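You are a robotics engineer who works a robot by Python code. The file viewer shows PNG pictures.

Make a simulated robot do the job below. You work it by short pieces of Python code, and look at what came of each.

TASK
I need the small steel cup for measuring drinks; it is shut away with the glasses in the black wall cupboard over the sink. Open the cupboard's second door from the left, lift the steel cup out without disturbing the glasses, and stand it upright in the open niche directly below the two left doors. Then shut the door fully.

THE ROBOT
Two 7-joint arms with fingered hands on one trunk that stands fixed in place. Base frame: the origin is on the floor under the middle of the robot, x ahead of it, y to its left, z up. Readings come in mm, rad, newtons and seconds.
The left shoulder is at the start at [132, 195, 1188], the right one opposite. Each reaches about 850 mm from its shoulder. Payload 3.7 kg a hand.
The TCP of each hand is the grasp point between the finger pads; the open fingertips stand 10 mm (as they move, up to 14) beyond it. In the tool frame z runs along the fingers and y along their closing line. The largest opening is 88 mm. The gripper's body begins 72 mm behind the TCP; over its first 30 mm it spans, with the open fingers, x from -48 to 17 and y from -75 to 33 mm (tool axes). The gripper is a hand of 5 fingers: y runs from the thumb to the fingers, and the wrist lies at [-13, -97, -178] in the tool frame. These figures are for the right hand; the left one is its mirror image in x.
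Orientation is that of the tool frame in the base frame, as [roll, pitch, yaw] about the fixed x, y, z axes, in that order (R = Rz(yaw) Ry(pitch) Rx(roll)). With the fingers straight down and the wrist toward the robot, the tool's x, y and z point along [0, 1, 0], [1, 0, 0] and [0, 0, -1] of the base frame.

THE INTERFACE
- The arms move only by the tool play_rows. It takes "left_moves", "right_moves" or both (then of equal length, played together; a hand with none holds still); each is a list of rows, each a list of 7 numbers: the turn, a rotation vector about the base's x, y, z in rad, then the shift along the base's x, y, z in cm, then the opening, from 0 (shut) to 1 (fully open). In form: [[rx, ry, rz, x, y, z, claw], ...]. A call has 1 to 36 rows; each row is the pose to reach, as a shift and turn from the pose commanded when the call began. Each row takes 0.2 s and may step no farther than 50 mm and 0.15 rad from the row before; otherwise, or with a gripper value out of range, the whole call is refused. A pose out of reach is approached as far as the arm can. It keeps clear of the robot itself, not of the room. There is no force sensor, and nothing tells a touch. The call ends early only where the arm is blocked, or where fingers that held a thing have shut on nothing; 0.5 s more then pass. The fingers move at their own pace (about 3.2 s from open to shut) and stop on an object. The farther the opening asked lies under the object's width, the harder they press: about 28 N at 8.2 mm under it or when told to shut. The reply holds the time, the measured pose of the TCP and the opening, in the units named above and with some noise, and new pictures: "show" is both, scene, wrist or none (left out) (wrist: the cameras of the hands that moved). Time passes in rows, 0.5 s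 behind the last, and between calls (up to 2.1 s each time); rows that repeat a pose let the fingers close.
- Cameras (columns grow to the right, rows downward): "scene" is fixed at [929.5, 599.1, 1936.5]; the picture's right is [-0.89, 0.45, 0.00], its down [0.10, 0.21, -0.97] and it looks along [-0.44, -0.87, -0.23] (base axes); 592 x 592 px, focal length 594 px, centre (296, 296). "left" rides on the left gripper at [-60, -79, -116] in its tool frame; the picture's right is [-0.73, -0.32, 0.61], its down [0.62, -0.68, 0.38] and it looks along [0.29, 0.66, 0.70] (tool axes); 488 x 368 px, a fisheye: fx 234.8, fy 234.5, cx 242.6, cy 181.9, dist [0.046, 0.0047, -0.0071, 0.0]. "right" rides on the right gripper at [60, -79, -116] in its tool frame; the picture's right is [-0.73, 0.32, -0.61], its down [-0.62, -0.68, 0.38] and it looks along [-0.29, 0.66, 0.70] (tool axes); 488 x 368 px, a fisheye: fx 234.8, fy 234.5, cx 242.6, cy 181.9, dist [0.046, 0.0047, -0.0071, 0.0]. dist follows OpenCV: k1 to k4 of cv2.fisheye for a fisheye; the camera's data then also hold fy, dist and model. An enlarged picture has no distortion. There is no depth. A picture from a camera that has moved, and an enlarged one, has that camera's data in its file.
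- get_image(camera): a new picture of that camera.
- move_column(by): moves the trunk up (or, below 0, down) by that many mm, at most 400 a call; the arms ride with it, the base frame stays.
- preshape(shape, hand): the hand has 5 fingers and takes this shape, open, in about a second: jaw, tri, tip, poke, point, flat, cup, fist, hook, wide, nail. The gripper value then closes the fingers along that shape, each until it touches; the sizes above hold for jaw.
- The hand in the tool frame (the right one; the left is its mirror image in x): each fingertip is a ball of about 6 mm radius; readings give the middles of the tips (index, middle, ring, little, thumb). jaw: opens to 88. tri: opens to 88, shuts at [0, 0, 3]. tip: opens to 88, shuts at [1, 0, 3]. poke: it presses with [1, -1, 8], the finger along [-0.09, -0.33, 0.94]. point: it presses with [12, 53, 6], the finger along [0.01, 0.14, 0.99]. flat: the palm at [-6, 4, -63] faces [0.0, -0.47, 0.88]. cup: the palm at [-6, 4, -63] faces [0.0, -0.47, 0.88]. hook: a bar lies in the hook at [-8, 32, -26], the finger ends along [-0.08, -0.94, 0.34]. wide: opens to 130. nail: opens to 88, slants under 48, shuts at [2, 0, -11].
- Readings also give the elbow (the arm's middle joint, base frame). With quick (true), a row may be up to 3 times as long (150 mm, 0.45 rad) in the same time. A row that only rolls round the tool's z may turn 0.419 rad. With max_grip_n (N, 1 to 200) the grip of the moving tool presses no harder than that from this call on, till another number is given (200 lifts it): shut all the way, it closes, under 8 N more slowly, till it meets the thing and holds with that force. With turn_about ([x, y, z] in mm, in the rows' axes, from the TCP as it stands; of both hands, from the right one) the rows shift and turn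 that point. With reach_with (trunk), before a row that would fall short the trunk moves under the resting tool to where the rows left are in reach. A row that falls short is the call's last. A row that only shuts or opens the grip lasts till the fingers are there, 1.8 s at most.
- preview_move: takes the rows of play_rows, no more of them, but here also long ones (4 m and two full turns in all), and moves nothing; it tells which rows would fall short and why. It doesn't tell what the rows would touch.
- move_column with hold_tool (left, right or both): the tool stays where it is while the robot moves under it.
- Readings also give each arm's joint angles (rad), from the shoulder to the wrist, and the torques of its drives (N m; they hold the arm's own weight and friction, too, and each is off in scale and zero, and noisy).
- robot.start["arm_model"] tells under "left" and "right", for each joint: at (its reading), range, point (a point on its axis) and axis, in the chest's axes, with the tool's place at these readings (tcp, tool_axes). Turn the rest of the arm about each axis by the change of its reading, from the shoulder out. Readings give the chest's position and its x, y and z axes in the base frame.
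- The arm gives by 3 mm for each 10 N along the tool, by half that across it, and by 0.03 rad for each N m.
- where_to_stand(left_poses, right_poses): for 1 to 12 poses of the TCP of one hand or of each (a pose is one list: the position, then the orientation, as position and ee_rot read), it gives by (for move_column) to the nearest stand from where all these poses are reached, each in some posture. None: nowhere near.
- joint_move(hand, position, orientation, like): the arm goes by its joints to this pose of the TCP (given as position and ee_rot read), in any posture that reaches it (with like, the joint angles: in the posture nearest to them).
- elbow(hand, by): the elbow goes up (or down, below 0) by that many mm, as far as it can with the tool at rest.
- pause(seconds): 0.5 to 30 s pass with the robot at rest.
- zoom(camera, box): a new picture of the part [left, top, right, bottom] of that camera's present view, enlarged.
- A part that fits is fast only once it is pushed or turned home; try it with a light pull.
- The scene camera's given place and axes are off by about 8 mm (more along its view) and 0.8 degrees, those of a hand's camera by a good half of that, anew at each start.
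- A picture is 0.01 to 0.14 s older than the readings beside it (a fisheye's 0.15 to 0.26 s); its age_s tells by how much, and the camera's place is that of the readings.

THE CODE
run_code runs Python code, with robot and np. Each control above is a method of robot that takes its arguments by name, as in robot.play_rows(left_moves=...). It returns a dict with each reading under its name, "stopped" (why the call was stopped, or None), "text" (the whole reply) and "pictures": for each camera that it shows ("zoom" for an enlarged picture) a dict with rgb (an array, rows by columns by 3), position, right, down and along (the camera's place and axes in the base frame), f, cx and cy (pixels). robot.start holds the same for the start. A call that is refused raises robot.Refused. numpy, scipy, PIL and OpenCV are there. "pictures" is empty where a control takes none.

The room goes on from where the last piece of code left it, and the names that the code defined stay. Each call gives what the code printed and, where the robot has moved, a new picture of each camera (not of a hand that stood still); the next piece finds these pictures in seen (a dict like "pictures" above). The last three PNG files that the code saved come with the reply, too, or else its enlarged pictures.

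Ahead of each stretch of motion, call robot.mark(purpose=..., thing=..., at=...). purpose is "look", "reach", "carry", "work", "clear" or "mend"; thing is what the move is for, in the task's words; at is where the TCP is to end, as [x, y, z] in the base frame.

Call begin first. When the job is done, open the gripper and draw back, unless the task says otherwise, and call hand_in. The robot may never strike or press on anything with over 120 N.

Request:
begin()

```text
The code runs in /workdir/runs/start0.
clock: 0.0
left_position: [507.8, 195.1, 1530.6]
left_ee_rot: [3.141, -0.001, 1.569]
left_grip_width: 87.6
left_shape: jaw
left_fingertips: [[-5.9, 49.2, 1.5], [8.6, 49.8, 2.5], [23.3, 50.5, -0.3], [35.5, 48.2, -16.0], [0.6, -50.6, 1.8]]
left_joint angles: [2.861, 0.497, -1.424, 1.004, 1.682, -2.011, 0.555]
left_joint torques: [11.92, -3.73, 1.42, -2.22, -0.29, 0.35, 0.06]
left_elbow: [291.4, 328.6, 1450.1]
right_position: [217.3, -455.1, 1462.0]
right_ee_rot: [-3.141, 0.001, 1.572]
right_grip_width: 87.5
right_shape: jaw
right_fingertips: [[4.6, 49.4, 1.3], [-8.8, 50.5, 3.2], [-23.2, 50.4, -0.2], [-35.5, 47.8, -15.6], [-0.3, -50.2, 1.6]]
right_joint angles: [1.096, 2.292, 0.178, 1.401, 2.274, -1.986, -0.012]
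right_joint torques: [-3.81, 8.4, 3.48, -1.35, 0.0, 0.4, -0.03]
right_elbow: [-12.1, -440.0, 1362.3]
trunk travel left (down, up): [-208.0, 207.0]
chest position: [113.7, -0.1, 1194.0]
chest axes: [[0.9613, 0.0, -0.2757], [0.0, 1.0, 0.0], [0.2757, 0.0, 0.9613]]
at 0 s; pictures: scene, right, left
```

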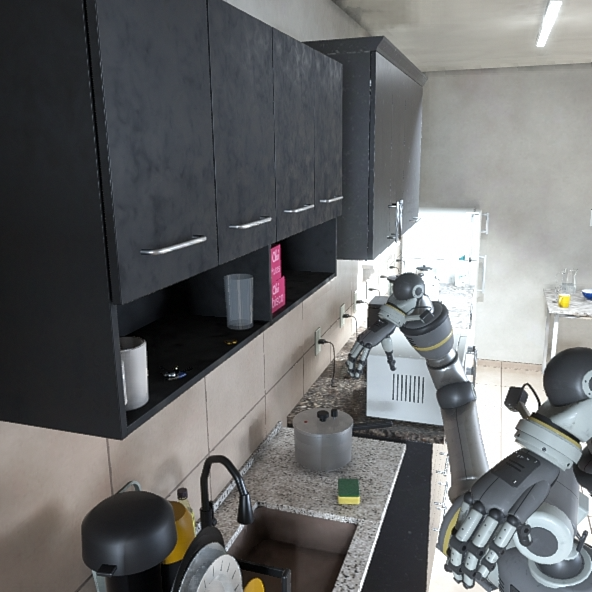

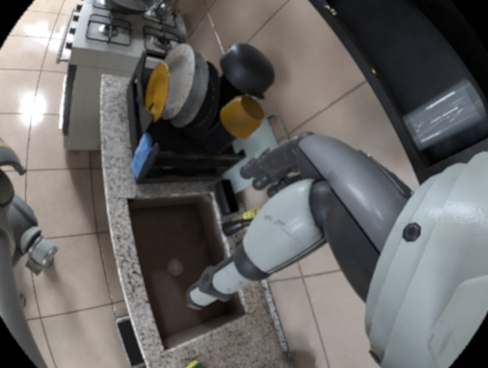

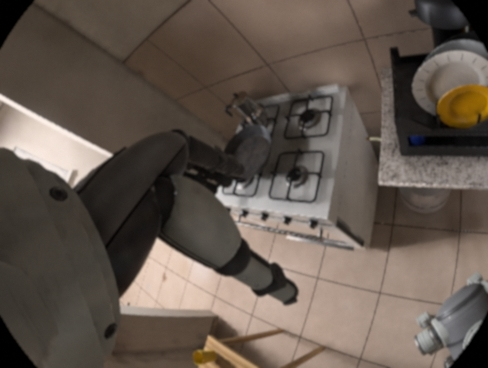

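```python
import json, PIL.Image as I
print(robot.start.keys())
print(robot.start['arm_model'])
for k,v in robot.start['pictures'].items():
    print(k,{a:b for a,b in v.items() if a!='rgb'})
def sv(p,n): I.fromarray(np.asarray(p['rgb']).astype('uint8')).save(n+'.png')
z1=robot.zoom(camera='scene',box=[100,170,360,430])['pictures']['zoom']; sv(z1,'z1')
z2=robot.zoom(camera='scene',box=[200,180,300,280])['pictures']['zoom']; sv(z2,'z2')
print({a:b for a,b in z1.items() if a!='rgb'}, z1['rgb'].shape)
```

```text
dict_keys(['stopped', 'text', 'clock', 'left_position', 'left_ee_rot', 'left_grip_width', 'left_shape', 'left_fingertips', 'left_joint angles', 'left_joint torques', 'left_elbow', 'right_position', 'right_ee_rot', 'right_grip_width', 'right_shape', 'right_fingertips', 'right_joint angles', 'right_joint torques', 'right_elbow', 'trunk travel left (down, up)', 'chest position', 'chest axes', 'pictures', 'arm_model'])
{'left': {'at': [2.8599, 0.49812, -1.42401, 1.00409, 1.68162, -2.0101, 0.55467], 'range': [[-1.15192, 2.96706], [-0.40143, 2.56563], [-2.56563, 2.56563], [0.03491, 2.51327], [-2.86234, 2.86234], [-2.00713, 2.00713], [-3.00197, 3.00197]], 'point': [[20.0, 125.0, 0.0], [20.0, 195.0, 0.0], [44.4, 242.7, 84.2], [101.0, 327.9, 295.7], [119.5, 307.2, 394.6], [145.2, 207.6, 576.4], [189.2, 207.6, 543.3]], 'axis': [[0.0, -1.0, 0.0], [-0.9606, 0.0, 0.278], [-0.2442, -0.4778, -0.8438], [0.9697, -0.1285, -0.2079], [-0.1234, 0.4767, -0.8704], [-0.317, -0.8501, -0.4206], [-0.7986, 0.0, 0.6018]], 'slides': [False, False, False, False, False, False, False], 'tcp': [287.4, 195.0, 432.2], 'tool_axes': [[0.0, 1.0, 0.0], [0.9613, 0.0, 0.2756], [0.2756, 0.0, -0.9613]]}, 'right': {'at': [1.09676, 2.29249, 0.17767, 1.40202, 2.27364, -1.98636, -0.01204], 'range': [[-1.15192,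 2.96706], [-0.40143, 2.56563], [-2.56563, 2.56563], [0.03491, 2.51327], [-2.86234, 2.86234], [-2.00713, 2.00713], [-3.00197, 3.00197]], 'point': [[20.0, -125.0, 0.0], [20.0, -195.0, 0.0], [-38.7, -270.0, 30.1], [-165.7, -441.3, 128.4], [-162.4, -465.2, 228.3], [-114.8, -467.5, 431.7], [-70.9, -467.5, 398.6]], 'axis': [[0.0, -1.0, 0.0], [-0.4564, 0.0, -0.8898], [-0.5878, -0.7507, 0.3015], [-0.7381, 0.6502, 0.18], [0.2277, -0.011, 0.9737], [-0.0075, -0.9999, -0.0096], [0.7989, -0.0002, -0.6015]], 'slides': [False, False, False, False, False, False, False], 'tcp': [27.4, -455.0, 287.6], 'tool_axes': [[0.0002, 1.0, -0.0001], [0.9612, -0.0002, 0.276], [0.276, -0.0002, -0.9612]]}}
scene {'position': array([ 929.5,  599.1, 1936.5]), 'right': array([-0.891 ,  0.4541,  0.    ]), 'down': array([ 0.1047,  0.2055, -0.973 ]), 'along': array([-0.4418, -0.867 , -0.2306]), 'f': 594.0, 'cx': 296.0, 'cy': 296.0, 'age_s': 0.111}
right {'position': array([ 140.5, -394. , 1578.2]), 'right': array([ 0.3221, -0.7269,  0.6066]), 'down': array([-0.6824, -0.6224, -0.3834]), 'along': array([ 0.6563, -0.2905, -0.6964]), 'f': 234.8, 'cx': 242.6, 'cy': 181.9, 'fy': 234.5, 'dist': array([ 0.046 ,  0.0047, -0.0071,  0.    ]), 'model': 'fisheye', 'age_s': 0.21}
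left {'position': array([ 428.9,  135.3, 1646. ]), 'right': array([-0.3226, -0.7273, -0.6057]), 'down': array([-0.6821,  0.6224, -0.384 ]), 'along': array([ 0.6563,  0.2893, -0.6969]), 'f': 234.8, 'cx': 242.6, 'cy': 181.9, 'fy': 234.5, 'dist': array([ 0.046 ,  0.0047, -0.0071,  0.    ]), 'model': 'fisheye', 'age_s': 0.224}
{'position': array([ 929.5,  599.1, 1936.5]), 'right': array([-0.891 ,  0.4541,  0.    ]), 'down': array([ 0.1047,  0.2055, -0.973 ]), 'along': array([-0.4418, -0.867 , -0.2306]), 'f': 1352.5, 'cx': 446.3, 'cy': 286.9, 'age_s': 0.111} (592, 592, 3)
at 0 s; pictures: z1.png, z2.png
```

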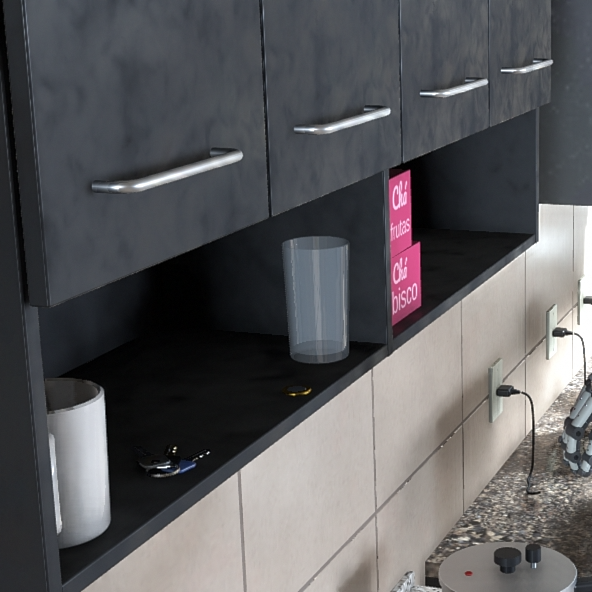

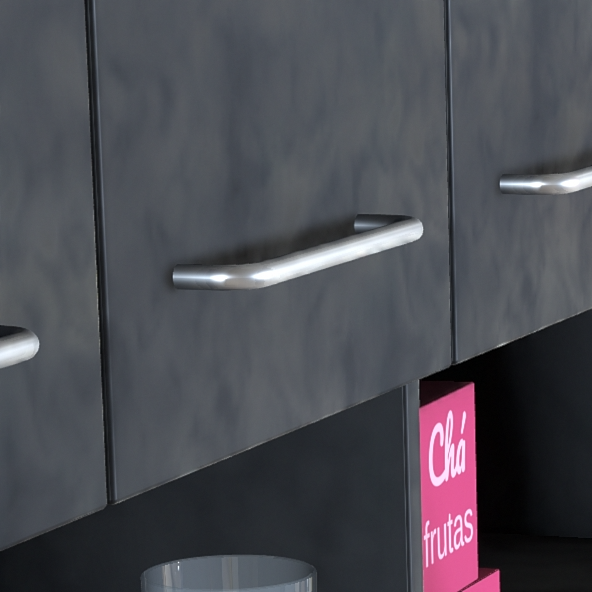

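```python
import cv2
from scipy.spatial.transform import Rotation as Rot
np.set_printoptions(precision=3,suppress=True,linewidth=160)
def ray(p,u,v):
    if p.get('model')=='fisheye':
        K=np.array([[p['f'],0,p['cx']],[0,p['fy'],p['cy']],[0,0,1.]])
        xd=(u-p['cx'])/p['f']; yd=(v-p['cy'])/p['fy']; rd=np.hypot(xd,yd); k=p['dist']; th=rd
        for i in range(30): th=rd/(1+k[0]*th**2+k[1]*th**4+k[2]*th**6+k[3]*th**8)
        c=np.array([np.sin(th)*xd/max(rd,1e-9),np.sin(th)*yd/max(rd,1e-9),np.cos(th)])
    else:
        c=np.array([(u-p['cx'])/p['f'],(v-p['cy'])/p.get('fy',p['f']),1.])
    d=c[0]*np.array(p['right'])+c[1]*np.array(p['down'])+c[2]*np.array(p['along'])
    return np.array(p['position'],float),d/np.linalg.norm(d)
def proj(p,X):
    X=np.array(X,float)-p['position']; c=np.array([X@p['right'],X@p['down'],X@p['along']])
    if p.get('model')=='fisheye':
        r=np.hypot(c[0],c[1]); th=np.arctan2(r,c[2]);k=p['dist']
        td=th*(1+k[0]*th**2+k[1]*th**4+k[2]*th**6)
        return np.array([p['cx']+p['f']*td*c[0]/r,p['cy']+p['fy']*td*c[1]/r])
    return np.array([p['cx']+p['f']*c[0]/c[2],p['cy']+p.get('fy',p['f'])*c[1]/c[2]])
def tri(*obs):
    A=np.zeros((3,3));b=np.zeros(3);rs=[ray(*o) for o in obs]
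    for o,d in rs:
        M=np.eye(3)-np.outer(d,d);A+=M;b+=M@o
    X=np.linalg.solve(A,b)
    return X,[round(float(np.linalg.norm(np.cross(X-o,d))),1) for o,d in rs]
def hit(p,u,v,n,c):
    o,d=ray(p,u,v); n=np.array(n,float); return o+d*(c-n@o)/(n@d)
S0=robot.start['pictures']['scene'];R0=robot.start['pictures']['right']
zr1=robot.zoom(camera='right',box=[330,10,488,168])['pictures']['zoom']; sv(zr1,'zr1')
zr2=robot.zoom(camera='right',box=[290,0,400,100])['pictures']['zoom']; sv(zr2,'zr2')
print({a:b for a,b in zr1.items() if a!='rgb'}, zr1['rgb'].shape)
print(tri((S0,231,342),(R0,374,71)))
I.fromarray(R0['rgb']).resize((488*2,368*2),I.LANCZOS).save('r0.png')
```

```text
{'position': array([ 140.5, -394. , 1578.2]), 'right': array([ 0.322, -0.727,  0.607]), 'down': array([-0.682, -0.622, -0.383]), 'along': array([ 0.656, -0.29 , -0.696]), 'f': 234.3, 'cx': -14.6, 'cy': 502.2, 'age_s': 0.21} (488, 488, 3)
(array([ 511.825, -519.858, 1555.657]), [0.7, 0.7])
at 0 s; pictures: zr1.png, zr2.png, r0.png
```

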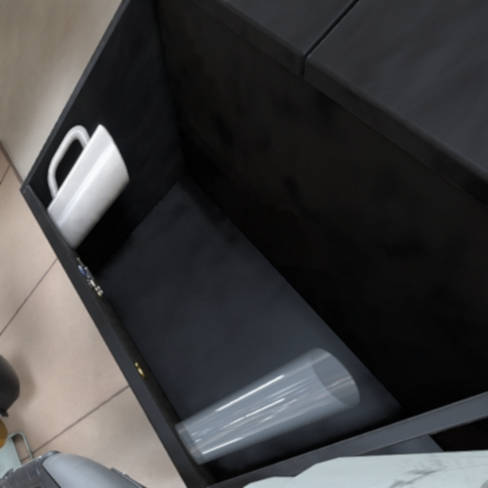

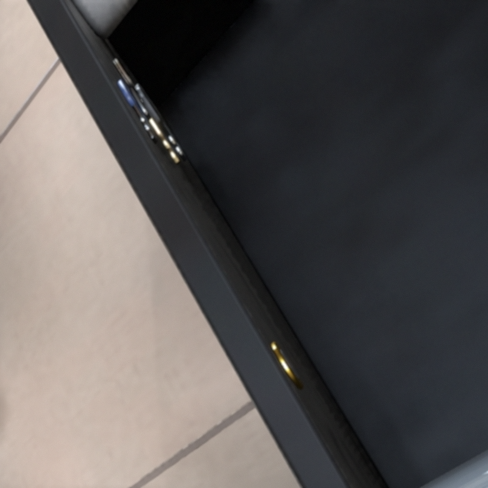

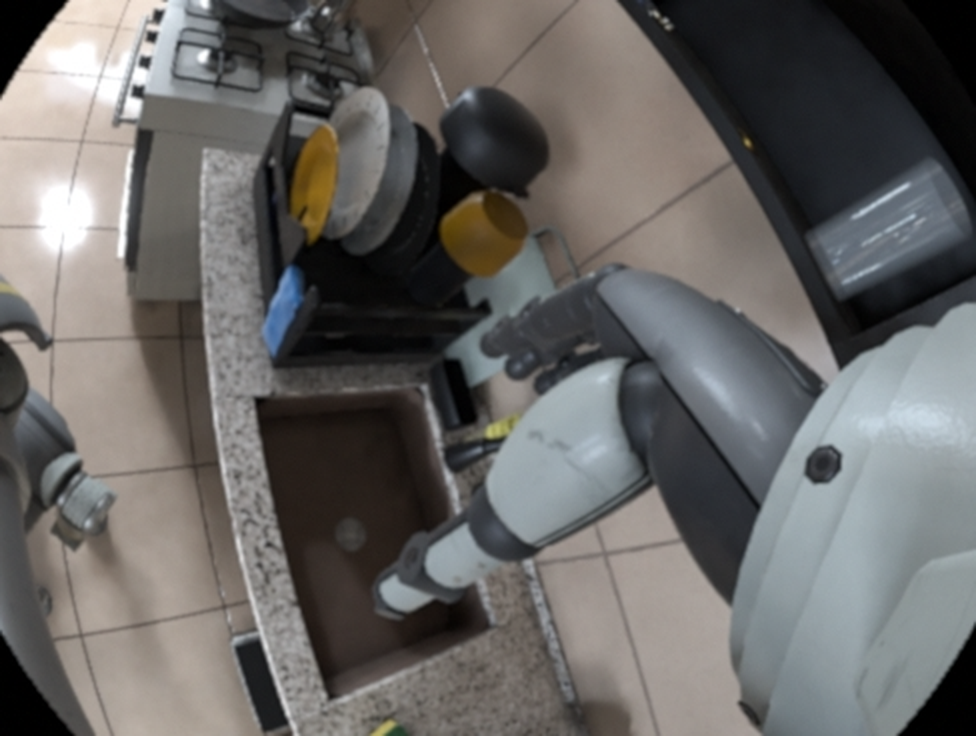

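```python
print(tri((S0,121,440),(zr1,22,189)))
print(tri((z1,271,216),(zr1,306,57)))
print(tri((z1,299,391),(zr2,286,365)))
def zm(cam,box,n):
    p=robot.zoom(camera=cam,box=box)['pictures']['zoom']; sv(p,n); return p
zr3=zm('right',[410,0,488,78],'zr3')
z3=zm('scene',[70,280,240,450],'z3')
z4=zm('scene',[180,0,430,250],'z4')
```

```text
(array([ 797.967, -218.533, 1539.068]), [3.3, 3.3])
(array([ 572.409, -412.815, 1738.357]), [4.3, 4.3])
(array([ 511.079, -519.917, 1555.788]), [1.1, 1.1])
at 0 s; pictures: zr3.png, z3.png, z4.png
```

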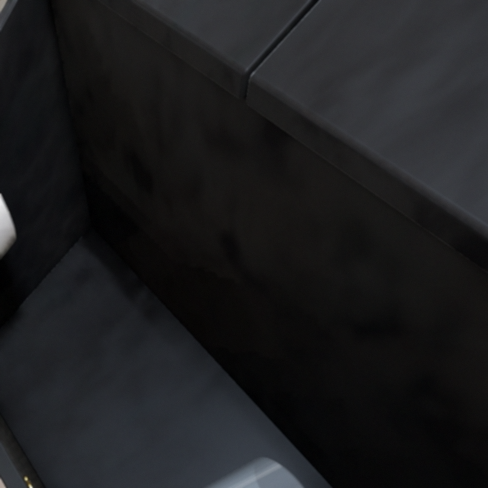

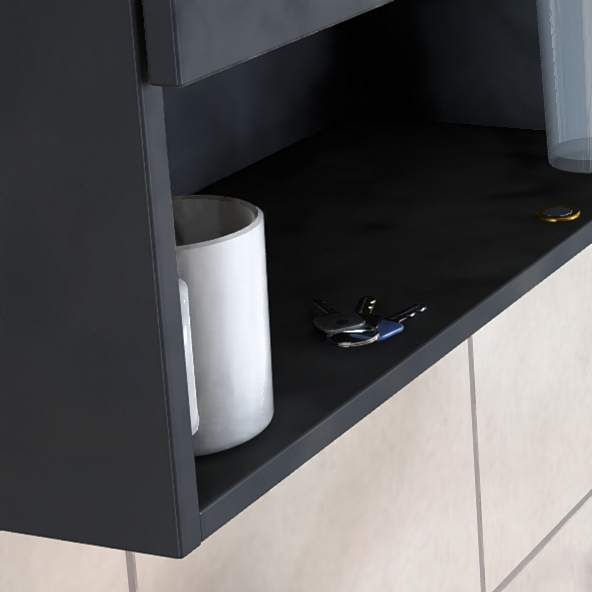

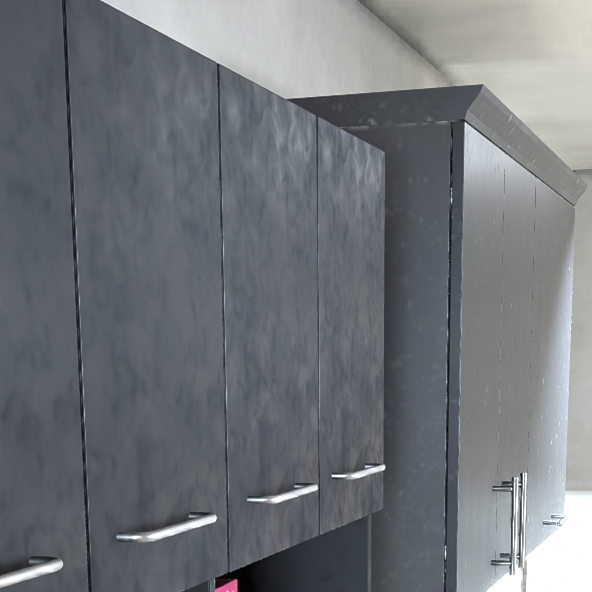

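```python
# direction of cupboard from lines
def linedir(p,a,b):
    n=np.cross(ray(p,*a)[1],ray(p,*b)[1]); return n/np.linalg.norm(n)
ns=[linedir(z4,(99,0),(385,152)),linedir(z1,(49,306),(551,102)),linedir(z1,(80,592),(537,243))]
for n in ns:
    d=np.cross(n,[0,0,1]);print(np.degrees(np.arctan2(d[1],d[0]))%180)
u,s,vt=np.linalg.svd(np.array(ns));print(vt[-1],np.degrees(np.arctan2(vt[-1][1],vt[-1][0]))%180,s)
for n in [linedir(zr1,(22,189),(186,487)),linedir(zr3,(250,73),(487,225))]:
    d=np.cross(n,[0,0,1]);print(np.degrees(np.arctan2(d[1],d[0]))%180)
d=np.cross(linedir(zr1,(22,189),(186,487)),linedir(zr3,(250,73),(487,225)));d/=np.linalg.norm(d);print(d,np.degrees(np.arctan2(d[1],d[0]))%180)
ang=np.radians(44)
A=np.array([np.cos(ang),np.sin(ang),0]) # toward left along the cupboard
N=np.array([np.sin(ang),-np.cos(ang),0]) # into the wall
Z=np.array([0,0,1.])
def toC(X): return np.array([X@N,X@A,X[2]])
def frC(c): return c[0]*N+c[1]*A+c[2]*Z
P=tri((z1,271,216),(zr1,306,57))[0];print(toC(P), toC(tri((z3,181,557),(zr1,22,189))[0]))
c=P@N
for nm,(p,u,v) in dict(d1l=(z1,49,306),d12=(z1,271,216),d23=(z1,402,164),d34=(z1,490,127),d4r=(z1,551,102),top=(z4,218,64),h1=(z2,175,277),h2=(z2,356,224),h1a=(z1,94,187),h1b=(z1,211,153)).items():
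    print(nm,toC(hit(p,u,v,N,c)))
```

```text
43.35845261326307
45.48893503895738
44.948218793237515
[-0.715 -0.699  0.009] 44.32635280890523 [1.532 0.809 0.   ]
41.888091219882405
44.220744718694135
[-0.722 -0.692 -0.004] 43.77619231671525
[ 694.583  124.992 1738.357] [ 710.75   421.06  1538.946]
d1l [ 694.583  420.671 1738.939]
d12 [ 694.583  122.067 1742.081]
d23 [ 694.583 -172.79  1744.072]
d34 [ 694.583 -470.371 1748.576]
d4r [ 694.583 -758.53  1752.029]
top [ 694.583 -156.148 2195.584]
h1 [ 694.583   73.322 1806.056]
h2 [ 694.583  -77.045 1808.235]
h1a [ 694.583  366.311 1802.549]
h1b [ 694.583  215.798 1804.662]
at 0 s; pictures: none, as the robot has not moved
```

```python
z5=zm('scene',[265,170,355,260],'z5')
z6=zm('scene',[100,190,230,320],'z6')
z7=zm('scene',[40,0,200,160],'z7')
```

```text
at 0 s; pictures: z5.png, z6.png, z7.png
```

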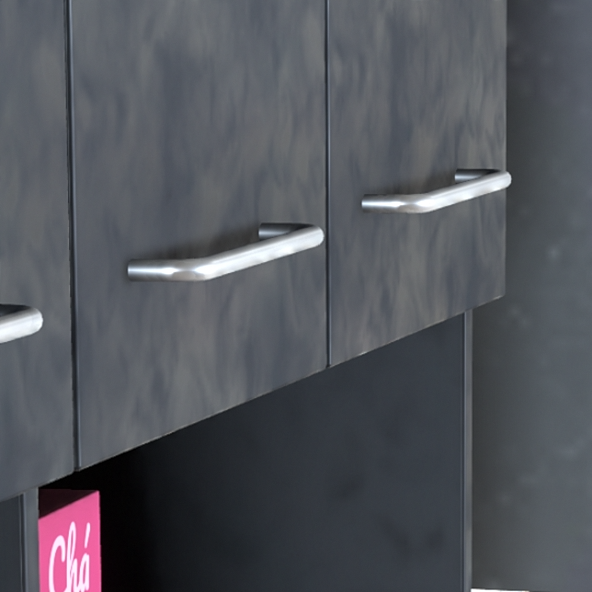

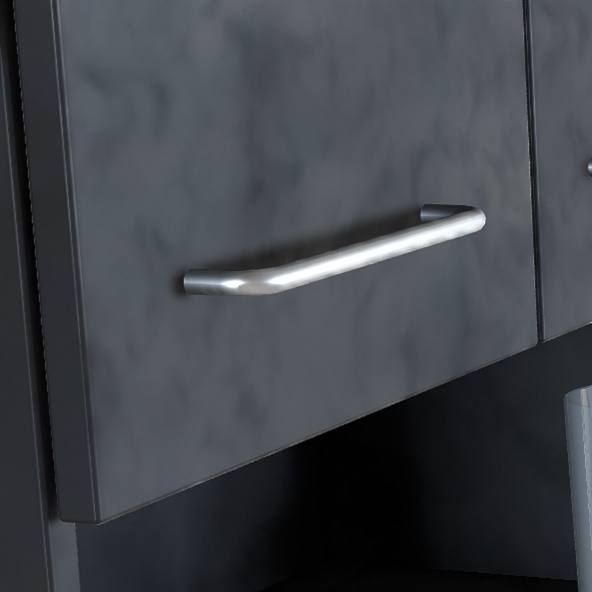

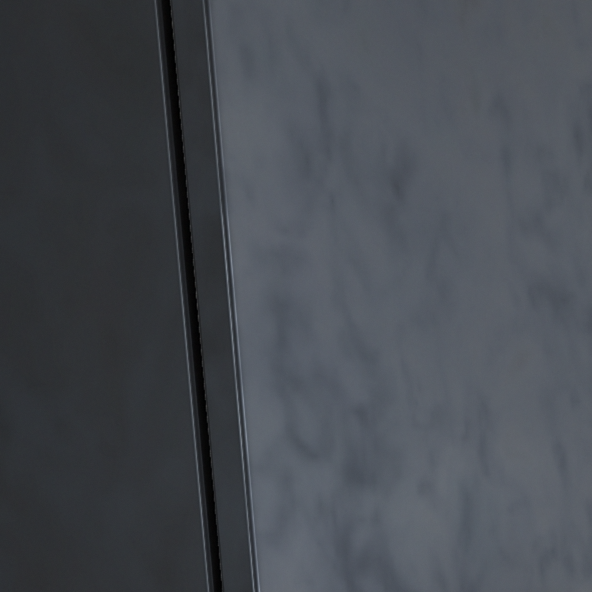

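```python
for nm,(p,u,v) in dict(d1l=(z6,100,521),d12=(z6,540,343),h1a=(z6,185,282),h1b=(z6,421,214),d12b=(z2,111,503),d23=(z2,454,364),h2a=(z2,173,277),h2b=(z2,355,224),d23b=(z5,77,470),d34=(z5,329,367),d4r=(z5,505,295),h3a=(z5,128,270),h3b=(z5,259,232),h4a=(z5,362,203),h4b=(z5,455,177)).items():
    print(nm,toC(hit(p,u,v,N,c)))
zh=1807
for nm,(p,u,v) in dict(a=(z2,173,277),b=(z2,355,224),bar1=(z2,275,272),bar2=(z2,340,251),bar3=(z2,405,232)).items():
    print(nm,toC(hit(p,u,v,Z,zh)))
for n in [655,660,665,670]:
    print(n,[toC(hit(z2,u,v,N,n)) for u,v in [(275,272),(340,251),(405,232),(423,228)]])
# bar thickness
print(toC(hit(z2,340,239,N,663)),toC(hit(z2,340,264,N,663)))
print('glass',toC(tri((z1,319,354),(zr1,189,443))[0]),toC(tri((z1,316,242),(zr1,336,377))[0]))
print('ring',toC(tri((z1,299,391),(zr2,286,365))[0]))
print('keys',toC(hit(z3,360,330,Z,1554)),toC(hit(z3,425,309,Z,1554)),toC(hit(z3,312,300,Z,1554)))
print('mug',toC(hit(z3,272,415,Z,1553)))
print('divider',toC(hit(z1,388,345,N,711)),'back',toC(hit(z1,143,331,Z,1555)))
for h in ['left','right']:
    print(h,toC(np.array(robot.start[h+'_position'])),toC(np.array(robot.start[h+'_elbow'])))
print(toC(np.array([132,195,1188.])),toC(np.array([132,-195,1188.])))
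```

```text
d1l [ 694.583  419.696 1738.676]
d12 [ 694.583  123.9   1741.545]
h1a [ 694.583  367.909 1803.074]
h1b [ 694.583  216.511 1805.081]
d12b [ 694.583  123.12  1742.063]
d23 [ 694.583 -173.766 1745.164]
h2a [ 694.583   74.787 1806.219]
h2b [ 694.583  -76.116 1808.324]
d23b [ 694.583 -173.865 1745.237]
d34 [ 694.583 -468.761 1748.697]
d4r [ 694.583 -755.932 1752.098]
h3a [ 694.583 -226.173 1809.635]
h3b [ 694.583 -374.979 1811.577]
h4a [ 694.583 -514.27  1813.026]
h4b [ 694.583 -661.762 1814.477]
a [ 691.706   80.842 1807.   ]
b [ 699.541  -88.111 1807.   ]
bar1 [ 666.863   57.954 1807.   ]
bar2 [ 670.696   -4.879 1807.   ]
bar3 [ 672.472  -68.44  1807.   ]
655 [array([ 655.   ,   84.896, 1810.398]), array([ 655.   ,   32.631, 1811.458]), array([ 655.   ,  -24.42 , 1811.943]), array([ 655.   ,  -41.149, 1811.656])]
660 [array([ 660.   ,   73.54 , 1808.966]), array([ 660.   ,   20.682, 1810.038]), array([ 660.   ,  -37.017, 1810.529]), array([ 660.   ,  -53.936, 1810.238])]
665 [array([ 665.   ,   62.185, 1807.534]), array([ 665.   ,    8.733, 1808.618]), array([ 665.   ,  -49.614, 1809.114]), array([ 665.   ,  -66.723, 1808.82 ])]
670 [array([ 670.   ,   50.829, 1806.101]), array([ 670.   ,   -3.216, 1807.198]), array([ 670.   ,  -62.211, 1807.699]), array([ 670.   ,  -79.51 , 1807.403])]
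[ 663.      13.36  1813.109] [ 663.      13.678 1804.93 ]
glass [ 755.791  -97.582 1559.364] [ 758.323  -99.223 1669.977]
ring [ 729.022    6.475 1555.788]
keys [ 748.664  208.427 1554.   ] [ 732.082  170.068 1554.   ] [ 795.968  177.494 1554.   ]
mug [ 732.142  315.939 1553.   ]
divider [ 711.    -171.179 1554.952] back [ 980.227 -136.773 1555.   ]
left [ 212.404  500.809 1530.6  ] [ -33.952  437.88  1450.1  ]
right [ 478.321 -159.826 1462.   ] [ 308.104 -314.354 1362.3  ]
[ -48.576  230.411 1188.   ] [ 231.966  -40.506 1188.   ]
at 0 s; pictures: none, as the robot has not moved
```

```python
RC=np.stack([N,A,Z],1)
def Rz(a): return Rot.from_euler('z',a,degrees=True).as_matrix()
def Ry(a): return Rot.from_euler('y',a,degrees=True).as_matrix()
def Rx(a): return Rot.from_euler('x',a,degrees=True).as_matrix()
H0=np.array([[0,1,0],[0,0,1],[1,0,0]],float).T  # handle grasp in C frame
G0=np.array([[0,0,1],[0,-1,0],[1,0,0]],float).T # cup grasp in C frame
def pose(pc,Rc): return list(map(float,frC(pc)))+list(map(float,Rot.from_matrix(RC@Rc).as_euler('xyz')))
hinge=np.array([703,-173,0.]); hp=np.array([667,0,1807.])
def doorpose(a): return hinge+Rz(a)@(hp-hinge), Rz(a)@H0
ps=[pose(*doorpose(a)) for a in (0,30,60,90)]
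print(robot.where_to_stand(right_poses=ps)['text'])
ps2=[pose([800,0,1815],Rz(20)@Ry(10)@G0),pose([770,80,1615],Rz(20)@Ry(10)@G0)]
print(robot.where_to_stand(right_poses=ps2)['text'])
print(robot.where_to_stand(right_poses=ps+ps2)['text'])
print(robot.where_to_stand(right_poses=[pose([900,0,1815],Rz(20)@Ry(10)@G0)])['text'])
print(robot.where_to_stand(left_poses=[pose([760,60,1815],Rz(-30)@Rx(180)@G0)])['text'])
```

```text
by: 200.0
by: None
by: None
by: None
solution.py:74: UserWarning: Gimbal lock detected. Setting third angle to zero since it is not possible to uniquely determine all angles.
by: None
at 0 s; pictures: scene
```

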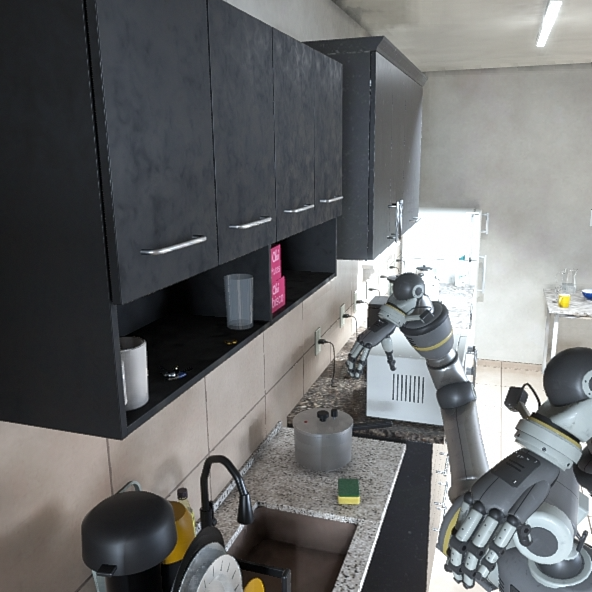

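```python
import warnings; warnings.filterwarnings('ignore')
for n in (740,770,800):
  for yaw in (-20,0,20):
    print(n,yaw,[robot.where_to_stand(right_poses=[pose([n,0,1815],Rz(yaw)@Ry(p)@G0)])['text'] for p in (-15,1,10)])
print([robot.where_to_stand(right_poses=[pose([770,80,1615],Rz(y)@Ry(5)@G0)])['text'] for y in (-20,0,20)])
```

```text
740 -20 ['by: None', 'by: None', 'by: None']
740 0 ['by: 200.0', 'by: 200.0', 'by: None']
740 20 ['by: 200.0', 'by: 200.0', 'by: 200.0']
770 -20 ['by: None', 'by: None', 'by: None']
770 0 ['by: 200.0', 'by: None', 'by: None']
770 20 ['by: 200.0', 'by: 200.0', 'by: 200.0']
800 -20 ['by: None', 'by: None', 'by: None']
800 0 ['by: None', 'by: None', 'by: None']
800 20 ['by: 200.0', 'by: 200.0', 'by: None']
['by: 200.0', 'by: 200.0', 'by: 200.0']
at 0 s; pictures: scene
```

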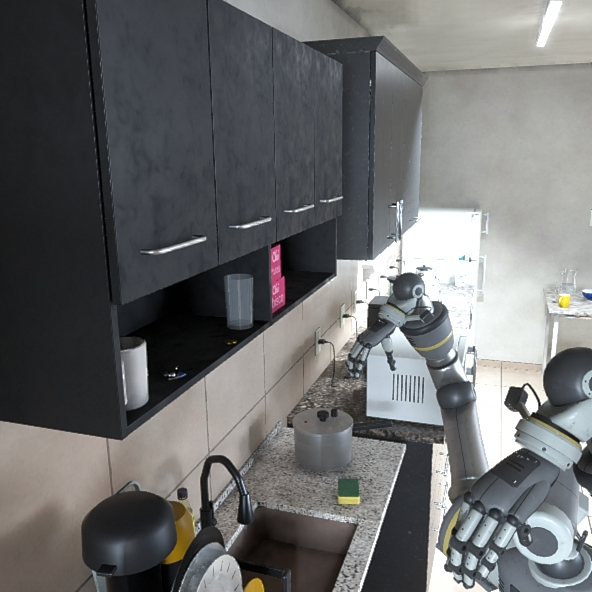

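```python
robot.mark(purpose='reach',thing="handle of the cupboard's second door",at=[217,-455,1667])
r=robot.move_column(by=205); print(r['text'])
```

```text
clock: 2.9
left_position: [509.2, 197.1, 1734.0]
left_ee_rot: [-3.14, -0.001, 1.569]
left_grip_width: 87.6
left_shape: jaw
left_fingertips: [[-5.9, 49.2, 1.5], [8.6, 49.8, 2.5], [23.3, 50.5, -0.3], [35.5, 48.2, -16.0], [0.6, -50.6, 1.8]]
left_joint angles: [2.405, 0.288, -1.1, 0.623, 1.234, -2.012, 0.298]
left_joint torques: [15.96, -2.65, 0.94, 0.23, -0.04, 0.46, 0.05]
left_elbow: [263.7, 264.1, 1649.4]
right_position: [218.4, -454.3, 1667.7]
right_ee_rot: [-3.141, 0.003, 1.572]
right_grip_width: 87.5
right_shape: jaw
right_fingertips: [[4.6, 49.4, 1.3], [-8.8, 50.5, 3.2], [-23.2, 50.4, -0.2], [-35.5, 47.8, -15.6], [-0.3, -50.2, 1.6]]
right_joint angles: [0.583, 2.159, 0.403, 1.403, 2.136, -1.929, 0.082]
right_joint torques: [-0.62, 10.87, 4.17, -1.96, 0.02, 0.35, -0.02]
right_elbow: [-30.8, -468.0, 1576.8]
trunk travel left (down, up): [-413.0, 2.0]
chest position: [32.0, 0.6, 1398.6]
chest axes: [[1.0, 0.0, -0.0069], [0.0, 1.0, -0.0004], [0.0069, 0.0004, 1.0]]
at 3 s; pictures: scene, right, left
```

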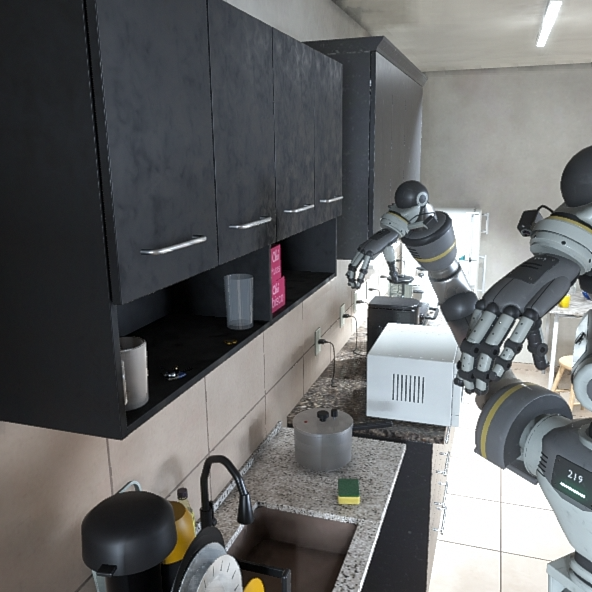

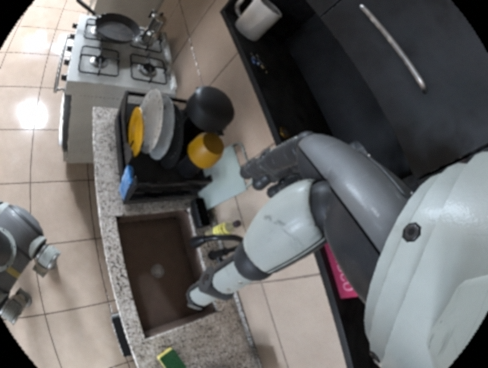

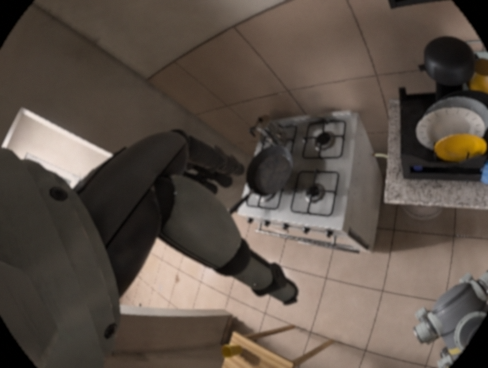

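```python
r1=r; R1=seen['right']; S1=seen['scene']
zr4=zm('right',[320,0,450,130],'zr4')
zr5=zm('right',[210,0,450,240],'zr5')
z8=zm('scene',[330,200,430,300],'z8')
```

```text
at 3 s; pictures: zr4.png, zr5.png, z8.png
```

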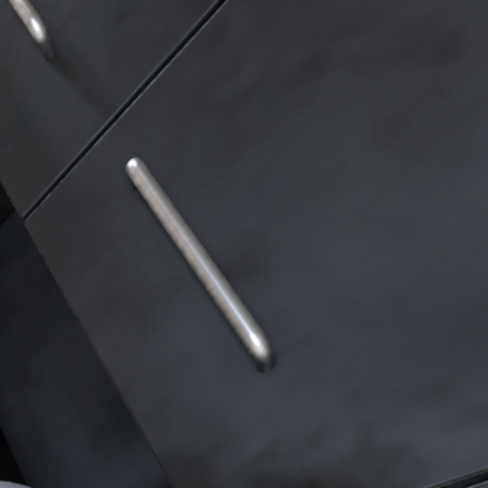

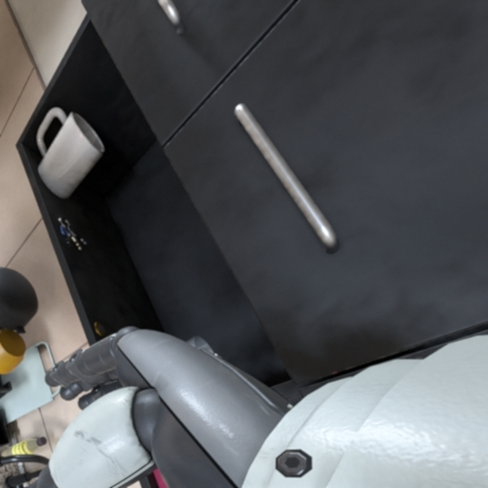

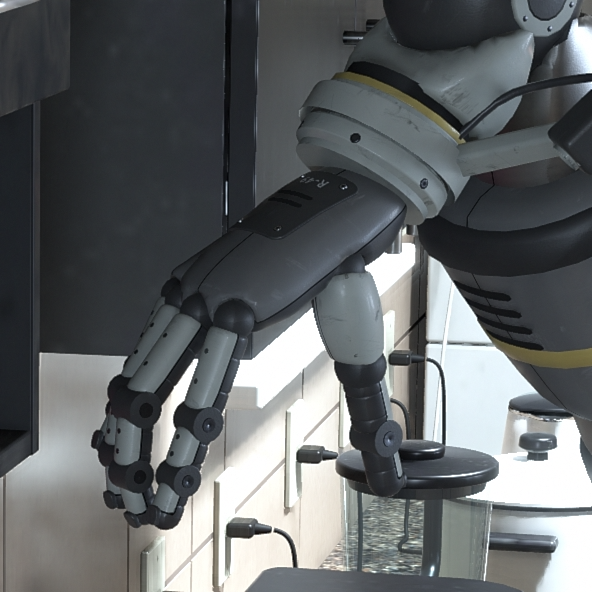

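```python
from PIL import ImageDraw
def Rof(r,h='right'): return Rot.from_euler('xyz',r[h+'_ee_rot']).as_matrix()
def tips(r,h='right'): return np.array(r[h+'_position'])+np.array(r[h+'_fingertips'])@Rof(r,h).T
def draw(p,pts,n,sc=1):
    im=I.fromarray(np.asarray(p['rgb']).astype('uint8')); im=im.resize((im.width*sc,im.height*sc),I.LANCZOS); d=ImageDraw.Draw(im)
    for X in pts:
        u,v=proj(p,X)*sc; d.ellipse([u-3,v-3,u+3,v+3],outline='red')
    im.save(n+'.png')
draw(z8,tips(r1),'a'); draw(R1,tips(r1),'b',2)
print([proj(z8,t) for t in tips(r1)])
for nm,o in dict(d12=[(zr4,23,218),(zr1,306,57)],d12s=[(zr4,23,218),(z2,110,503)],corner=[(zr5,16,144),(zr1,22,189)],corners=[(zr5,16,144),(z3,181,557)],ring=[(zr5,98,328),(zr2,286,365)],
   hl=[(zr4,135,167),(z2,250,277)],hr=[(zr4,261,353),(z2,414,229)],hfoot=[(zr4,264,362),(z2,359,224)],h1foot=[(zr4,48,52),(z6,425,214)],d23=[(zr5,303,388),(z2,454,364)]).items():
    X,e=tri(*o);print(nm,toC(X),e)
```

```text
[array([114.057, 507.234]), array([ 91.678, 505.505]), array([ 71.356, 488.822]), array([ 60.751, 440.978]), array([334.102, 479.369])]
d12 [ 710.314  143.119 1742.401] [2.0, 2.0]
d12s [ 692.27   128.656 1743.831] [0.7, 0.7]
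corner [ 720.15   440.227 1540.989] [2.9, 2.9]
corners [ 707.302  427.783 1543.06 ] [4.4, 4.4]
ring [ 745.583   17.868 1553.594] [2.2, 2.2]
hl [ 670.762   68.704 1806.064] [0.4, 0.4]
hr [ 670.805  -72.573 1806.303] [1.4, 1.4]
hfoot [ 691.052  -70.928 1807.204] [1.7, 1.7]
h1foot [ 691.647  218.868 1804.912] [0.6, 0.6]
d23 [ 691.15  -164.57  1747.586] [1.0, 1.0]
at 3 s; pictures: a.png, b.png
```

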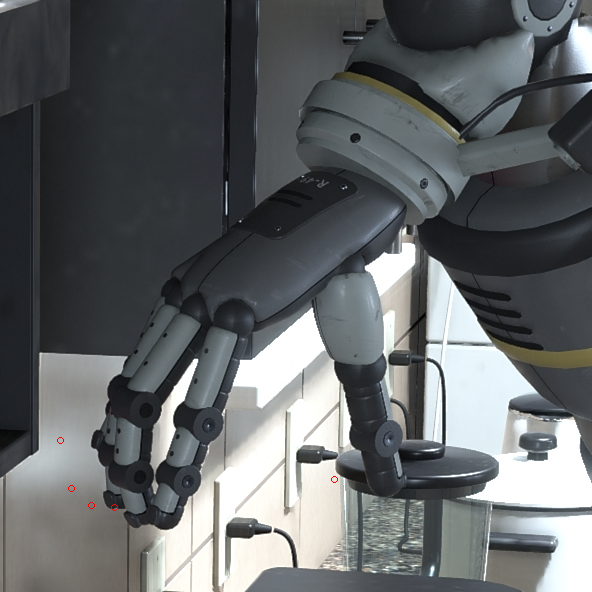

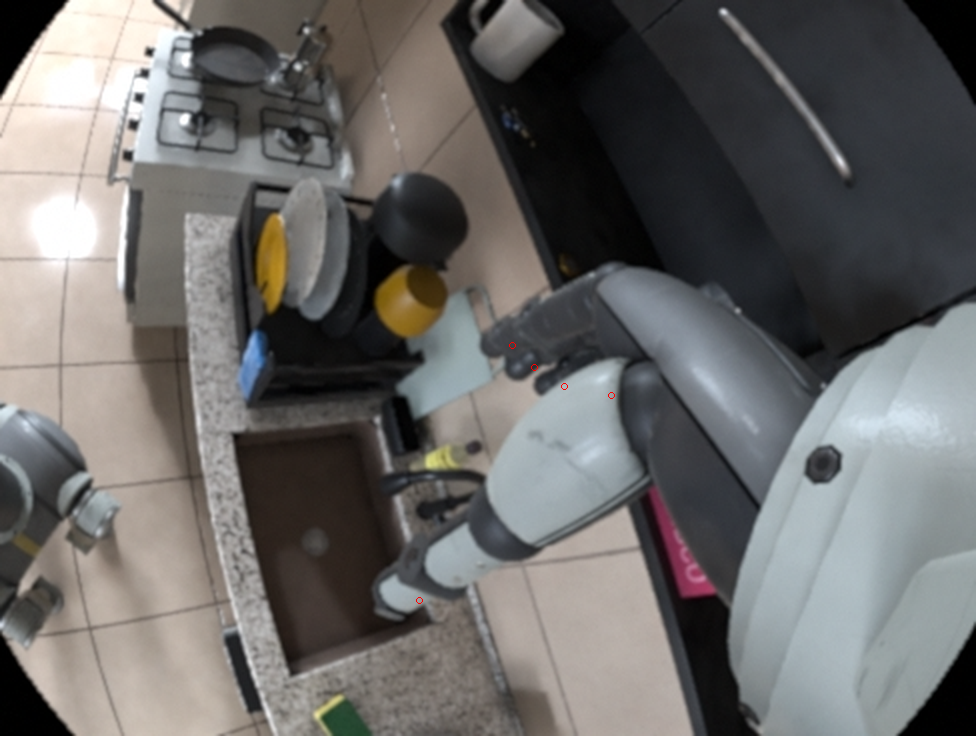

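```python
z9=zm('scene',[445,295,565,415],'z9'); draw(z9,tips(r1,'left'),'z9')
print([proj(z9,t) for t in tips(r1,'left')])
zr6=zm('right',[225,140,305,220],'zr6'); draw(zr6,tips(r1),'zr6'); print([proj(zr6,t) for t in tips(r1)])
zr7=zm('right',[170,250,250,330],'zr7'); draw(zr7,tips(r1),'zr7'); print([proj(zr7,t) for t in tips(r1)])
```

```text
[array([ 19.34 , 398.619]), array([ 68.578, 428.874]), array([121.824, 441.626]), array([185.435, 379.94 ]), array([418.165, 330.135])]
[array([188.316, 202.307]), array([252.261, 265.673]), array([342.992, 322.276]), array([489.396, 352.498]), array([-105.65 , 1015.878])]
[array([ 489.714, -372.506]), array([ 540.716, -321.966]), array([ 613.081, -276.821]), array([ 729.85 , -252.716]), array([255.252, 276.383])]
at 3 s; pictures: z9.png, zr6.png, zr7.png
```

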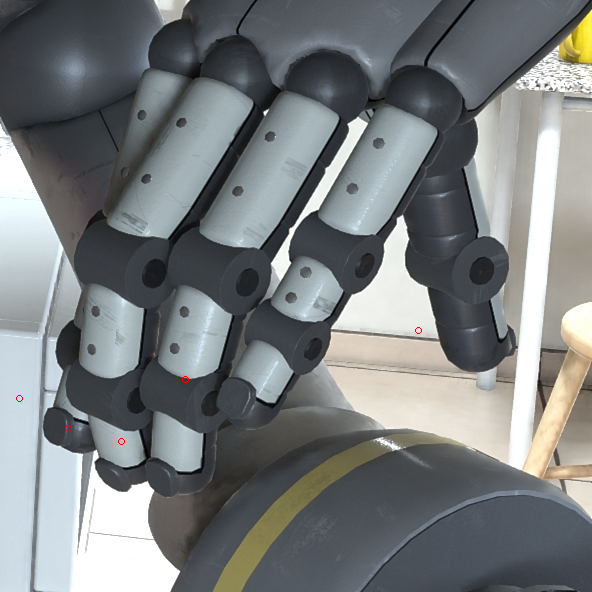

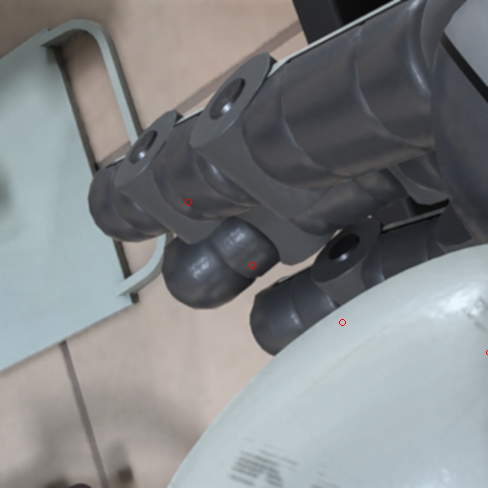

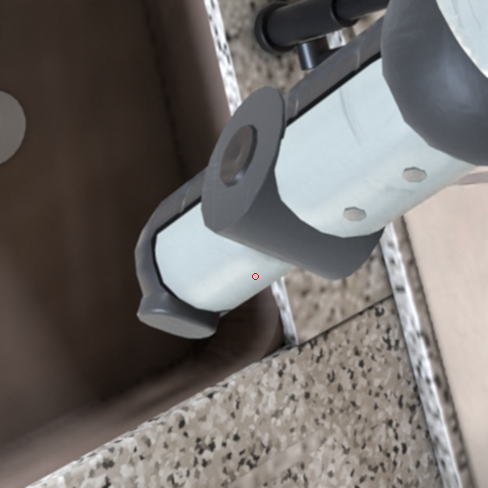

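```python
from scipy.optimize import least_squares
def isS(p): return abs(p['position'][0]-929.5)<0.2 and abs(p['position'][1]-599.1)<0.2
def corr(p,x):
    x=x[:6] if isS(p) else x[6:12]
    M=np.stack([p['right'],p['down'],p['along']],1); u,s,vt=np.linalg.svd(M); M=u@vt
    M2=M@Rot.from_rotvec(x[:3]*1e-3).as_matrix(); q=dict(p)
    q['right'],q['down'],q['along']=M2.T; q['position']=p['position']+M@x[3:6]; return q
tl=tips(r1,'left');tr=tips(r1)
known=[(zr6,127,203,tr[0],1),(zr6,202,270,tr[1],1),(zr6,290,318,tr[2],1),(zr7,187,262,tr[4],1.5),
 (z9,77,431,tl[0],2),(z9,128,462,tl[1],2),(z9,187,468,tl[2],2),(z9,248,402,tl[3],2),(z9,474,343,tl[4],2),(z8,167,516,tr[0],1.5),(z8,387,482,tr[4],1.5)]
LM=dict(d12=[(zr4,23,218),(zr1,306,57),(z2,110,503)],corner=[(zr5,16,144),(zr1,22,189),(z3,181,557)],ring=[(zr5,98,328),(zr2,286,365),(z3,559,214)],
   hl=[(zr4,135,167),(z2,250,277)],hr=[(zr4,261,353),(z2,414,229)],hfoot=[(zr4,264,362),(z2,359,224)],h1foot=[(zr4,48,52),(z6,425,214)],d23=[(zr5,303,388),(z2,454,364)],d1l=[(z6,100,521)],d34=[(z5,329,367)],d4r=[(z5,505,295)])
def perp(p,u,v,X):
    o,d=ray(p,u,v); w=X-o; return w-d*(w@d)
def BA(known,LM,extra=None):
    names=list(LM); X0=[tri(*LM[k])[0] if len(LM[k])>1 else hit(*LM[k][0],N,695) for k in names]
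    def res(x):
        o=[x[:3]/9,x[3:6]/np.array([5,5,9]),x[6:9]/6,x[9:12]/3.5]
        for p,u,v,X,s in known: o.append(perp(corr(p,x),u,v,X)/s)
        P={k:x[15+3*i:18+3*i] for i,k in enumerate(names)}
        for k in names:
            for p,u,v in LM[k]:
                dist=np.linalg.norm(P[k]-p['position'])
                o.append(perp(corr(p,x),u,v,P[k])/(1.0 if isS(p) else 0.6+dist*0.003))
        a=np.radians(x[12]);n=np.array([np.sin(a),-np.cos(a),0]);aa=np.array([np.cos(a),np.sin(a),0])
        ds=['d1l','d12','d23','d34','d4r']
        o.append([(P[k]@n-x[13])/0.7 for k in ds+['hfoot','h1foot']]); o.append([(P[k][2]-x[14])/0.5 for k in ds])
        w=np.diff([P[k]@aa for k in ds]); o.append((w-w.mean())/2)
        if extra: o.append(extra(P,x))
        return np.concatenate(o)
    s=least_squares(res,np.concatenate([np.zeros(12),[44,695,1742],np.ravel(X0)]),loss='soft_l1')
    print('cal',s.x[:15],'cost',s.cost)
    P={k:s.x[15+3*i:18+3*i] for i,k in enumerate(names)}
    for k in names: print(k,toC(P[k]),[round(float(np.linalg.norm(perp(corr(p,s.x),u,v,P[k]))),1) for p,u,v in LM[k]])
    print([round(float(np.linalg.norm(perp(corr(p,s.x),u,v,X))),1) for p,u,v,X,_ in known])
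    return s.x[:15],P
cal,PL=BA(known,LM)
```

```text
cal [  -4.013  -11.448    7.445   -5.088   -8.539   -3.971    2.762    5.931   -4.757    6.02     0.669   -1.392   45.112  708.774 1749.673] cost 12.847000196652372
d12 [ 706.694  136.781 1749.527] [0.6, 3.7, 0.7]
corner [ 720.527  435.85  1546.635] [2.1, 3.2, 0.3]
ring [ 749.329   15.135 1561.821] [2.5, 1.7, 0.5]
hl [ 685.625   77.164 1812.398] [0.6, 0.2]
hr [ 688.851  -69.    1812.112] [0.5, 0.2]
hfoot [ 709.97   -67.804 1813.267] [0.5, 0.5]
h1foot [ 704.347  229.255 1812.506] [1.4, 0.3]
d23 [ 712.284 -165.625 1749.722] [3.8, 0.5]
d1l [ 700.295  438.068 1749.693] [0.3]
d34 [ 717.887 -468.014 1749.708] [0.3]
d4r [ 723.886 -770.062 1749.711] [0.2]
[0.9, 0.8, 0.5, 0.6, 1.5, 1.5, 0.8, 0.9, 1.5, 0.6, 0.8]
at 3 s; pictures: none, as the robot has not moved
```

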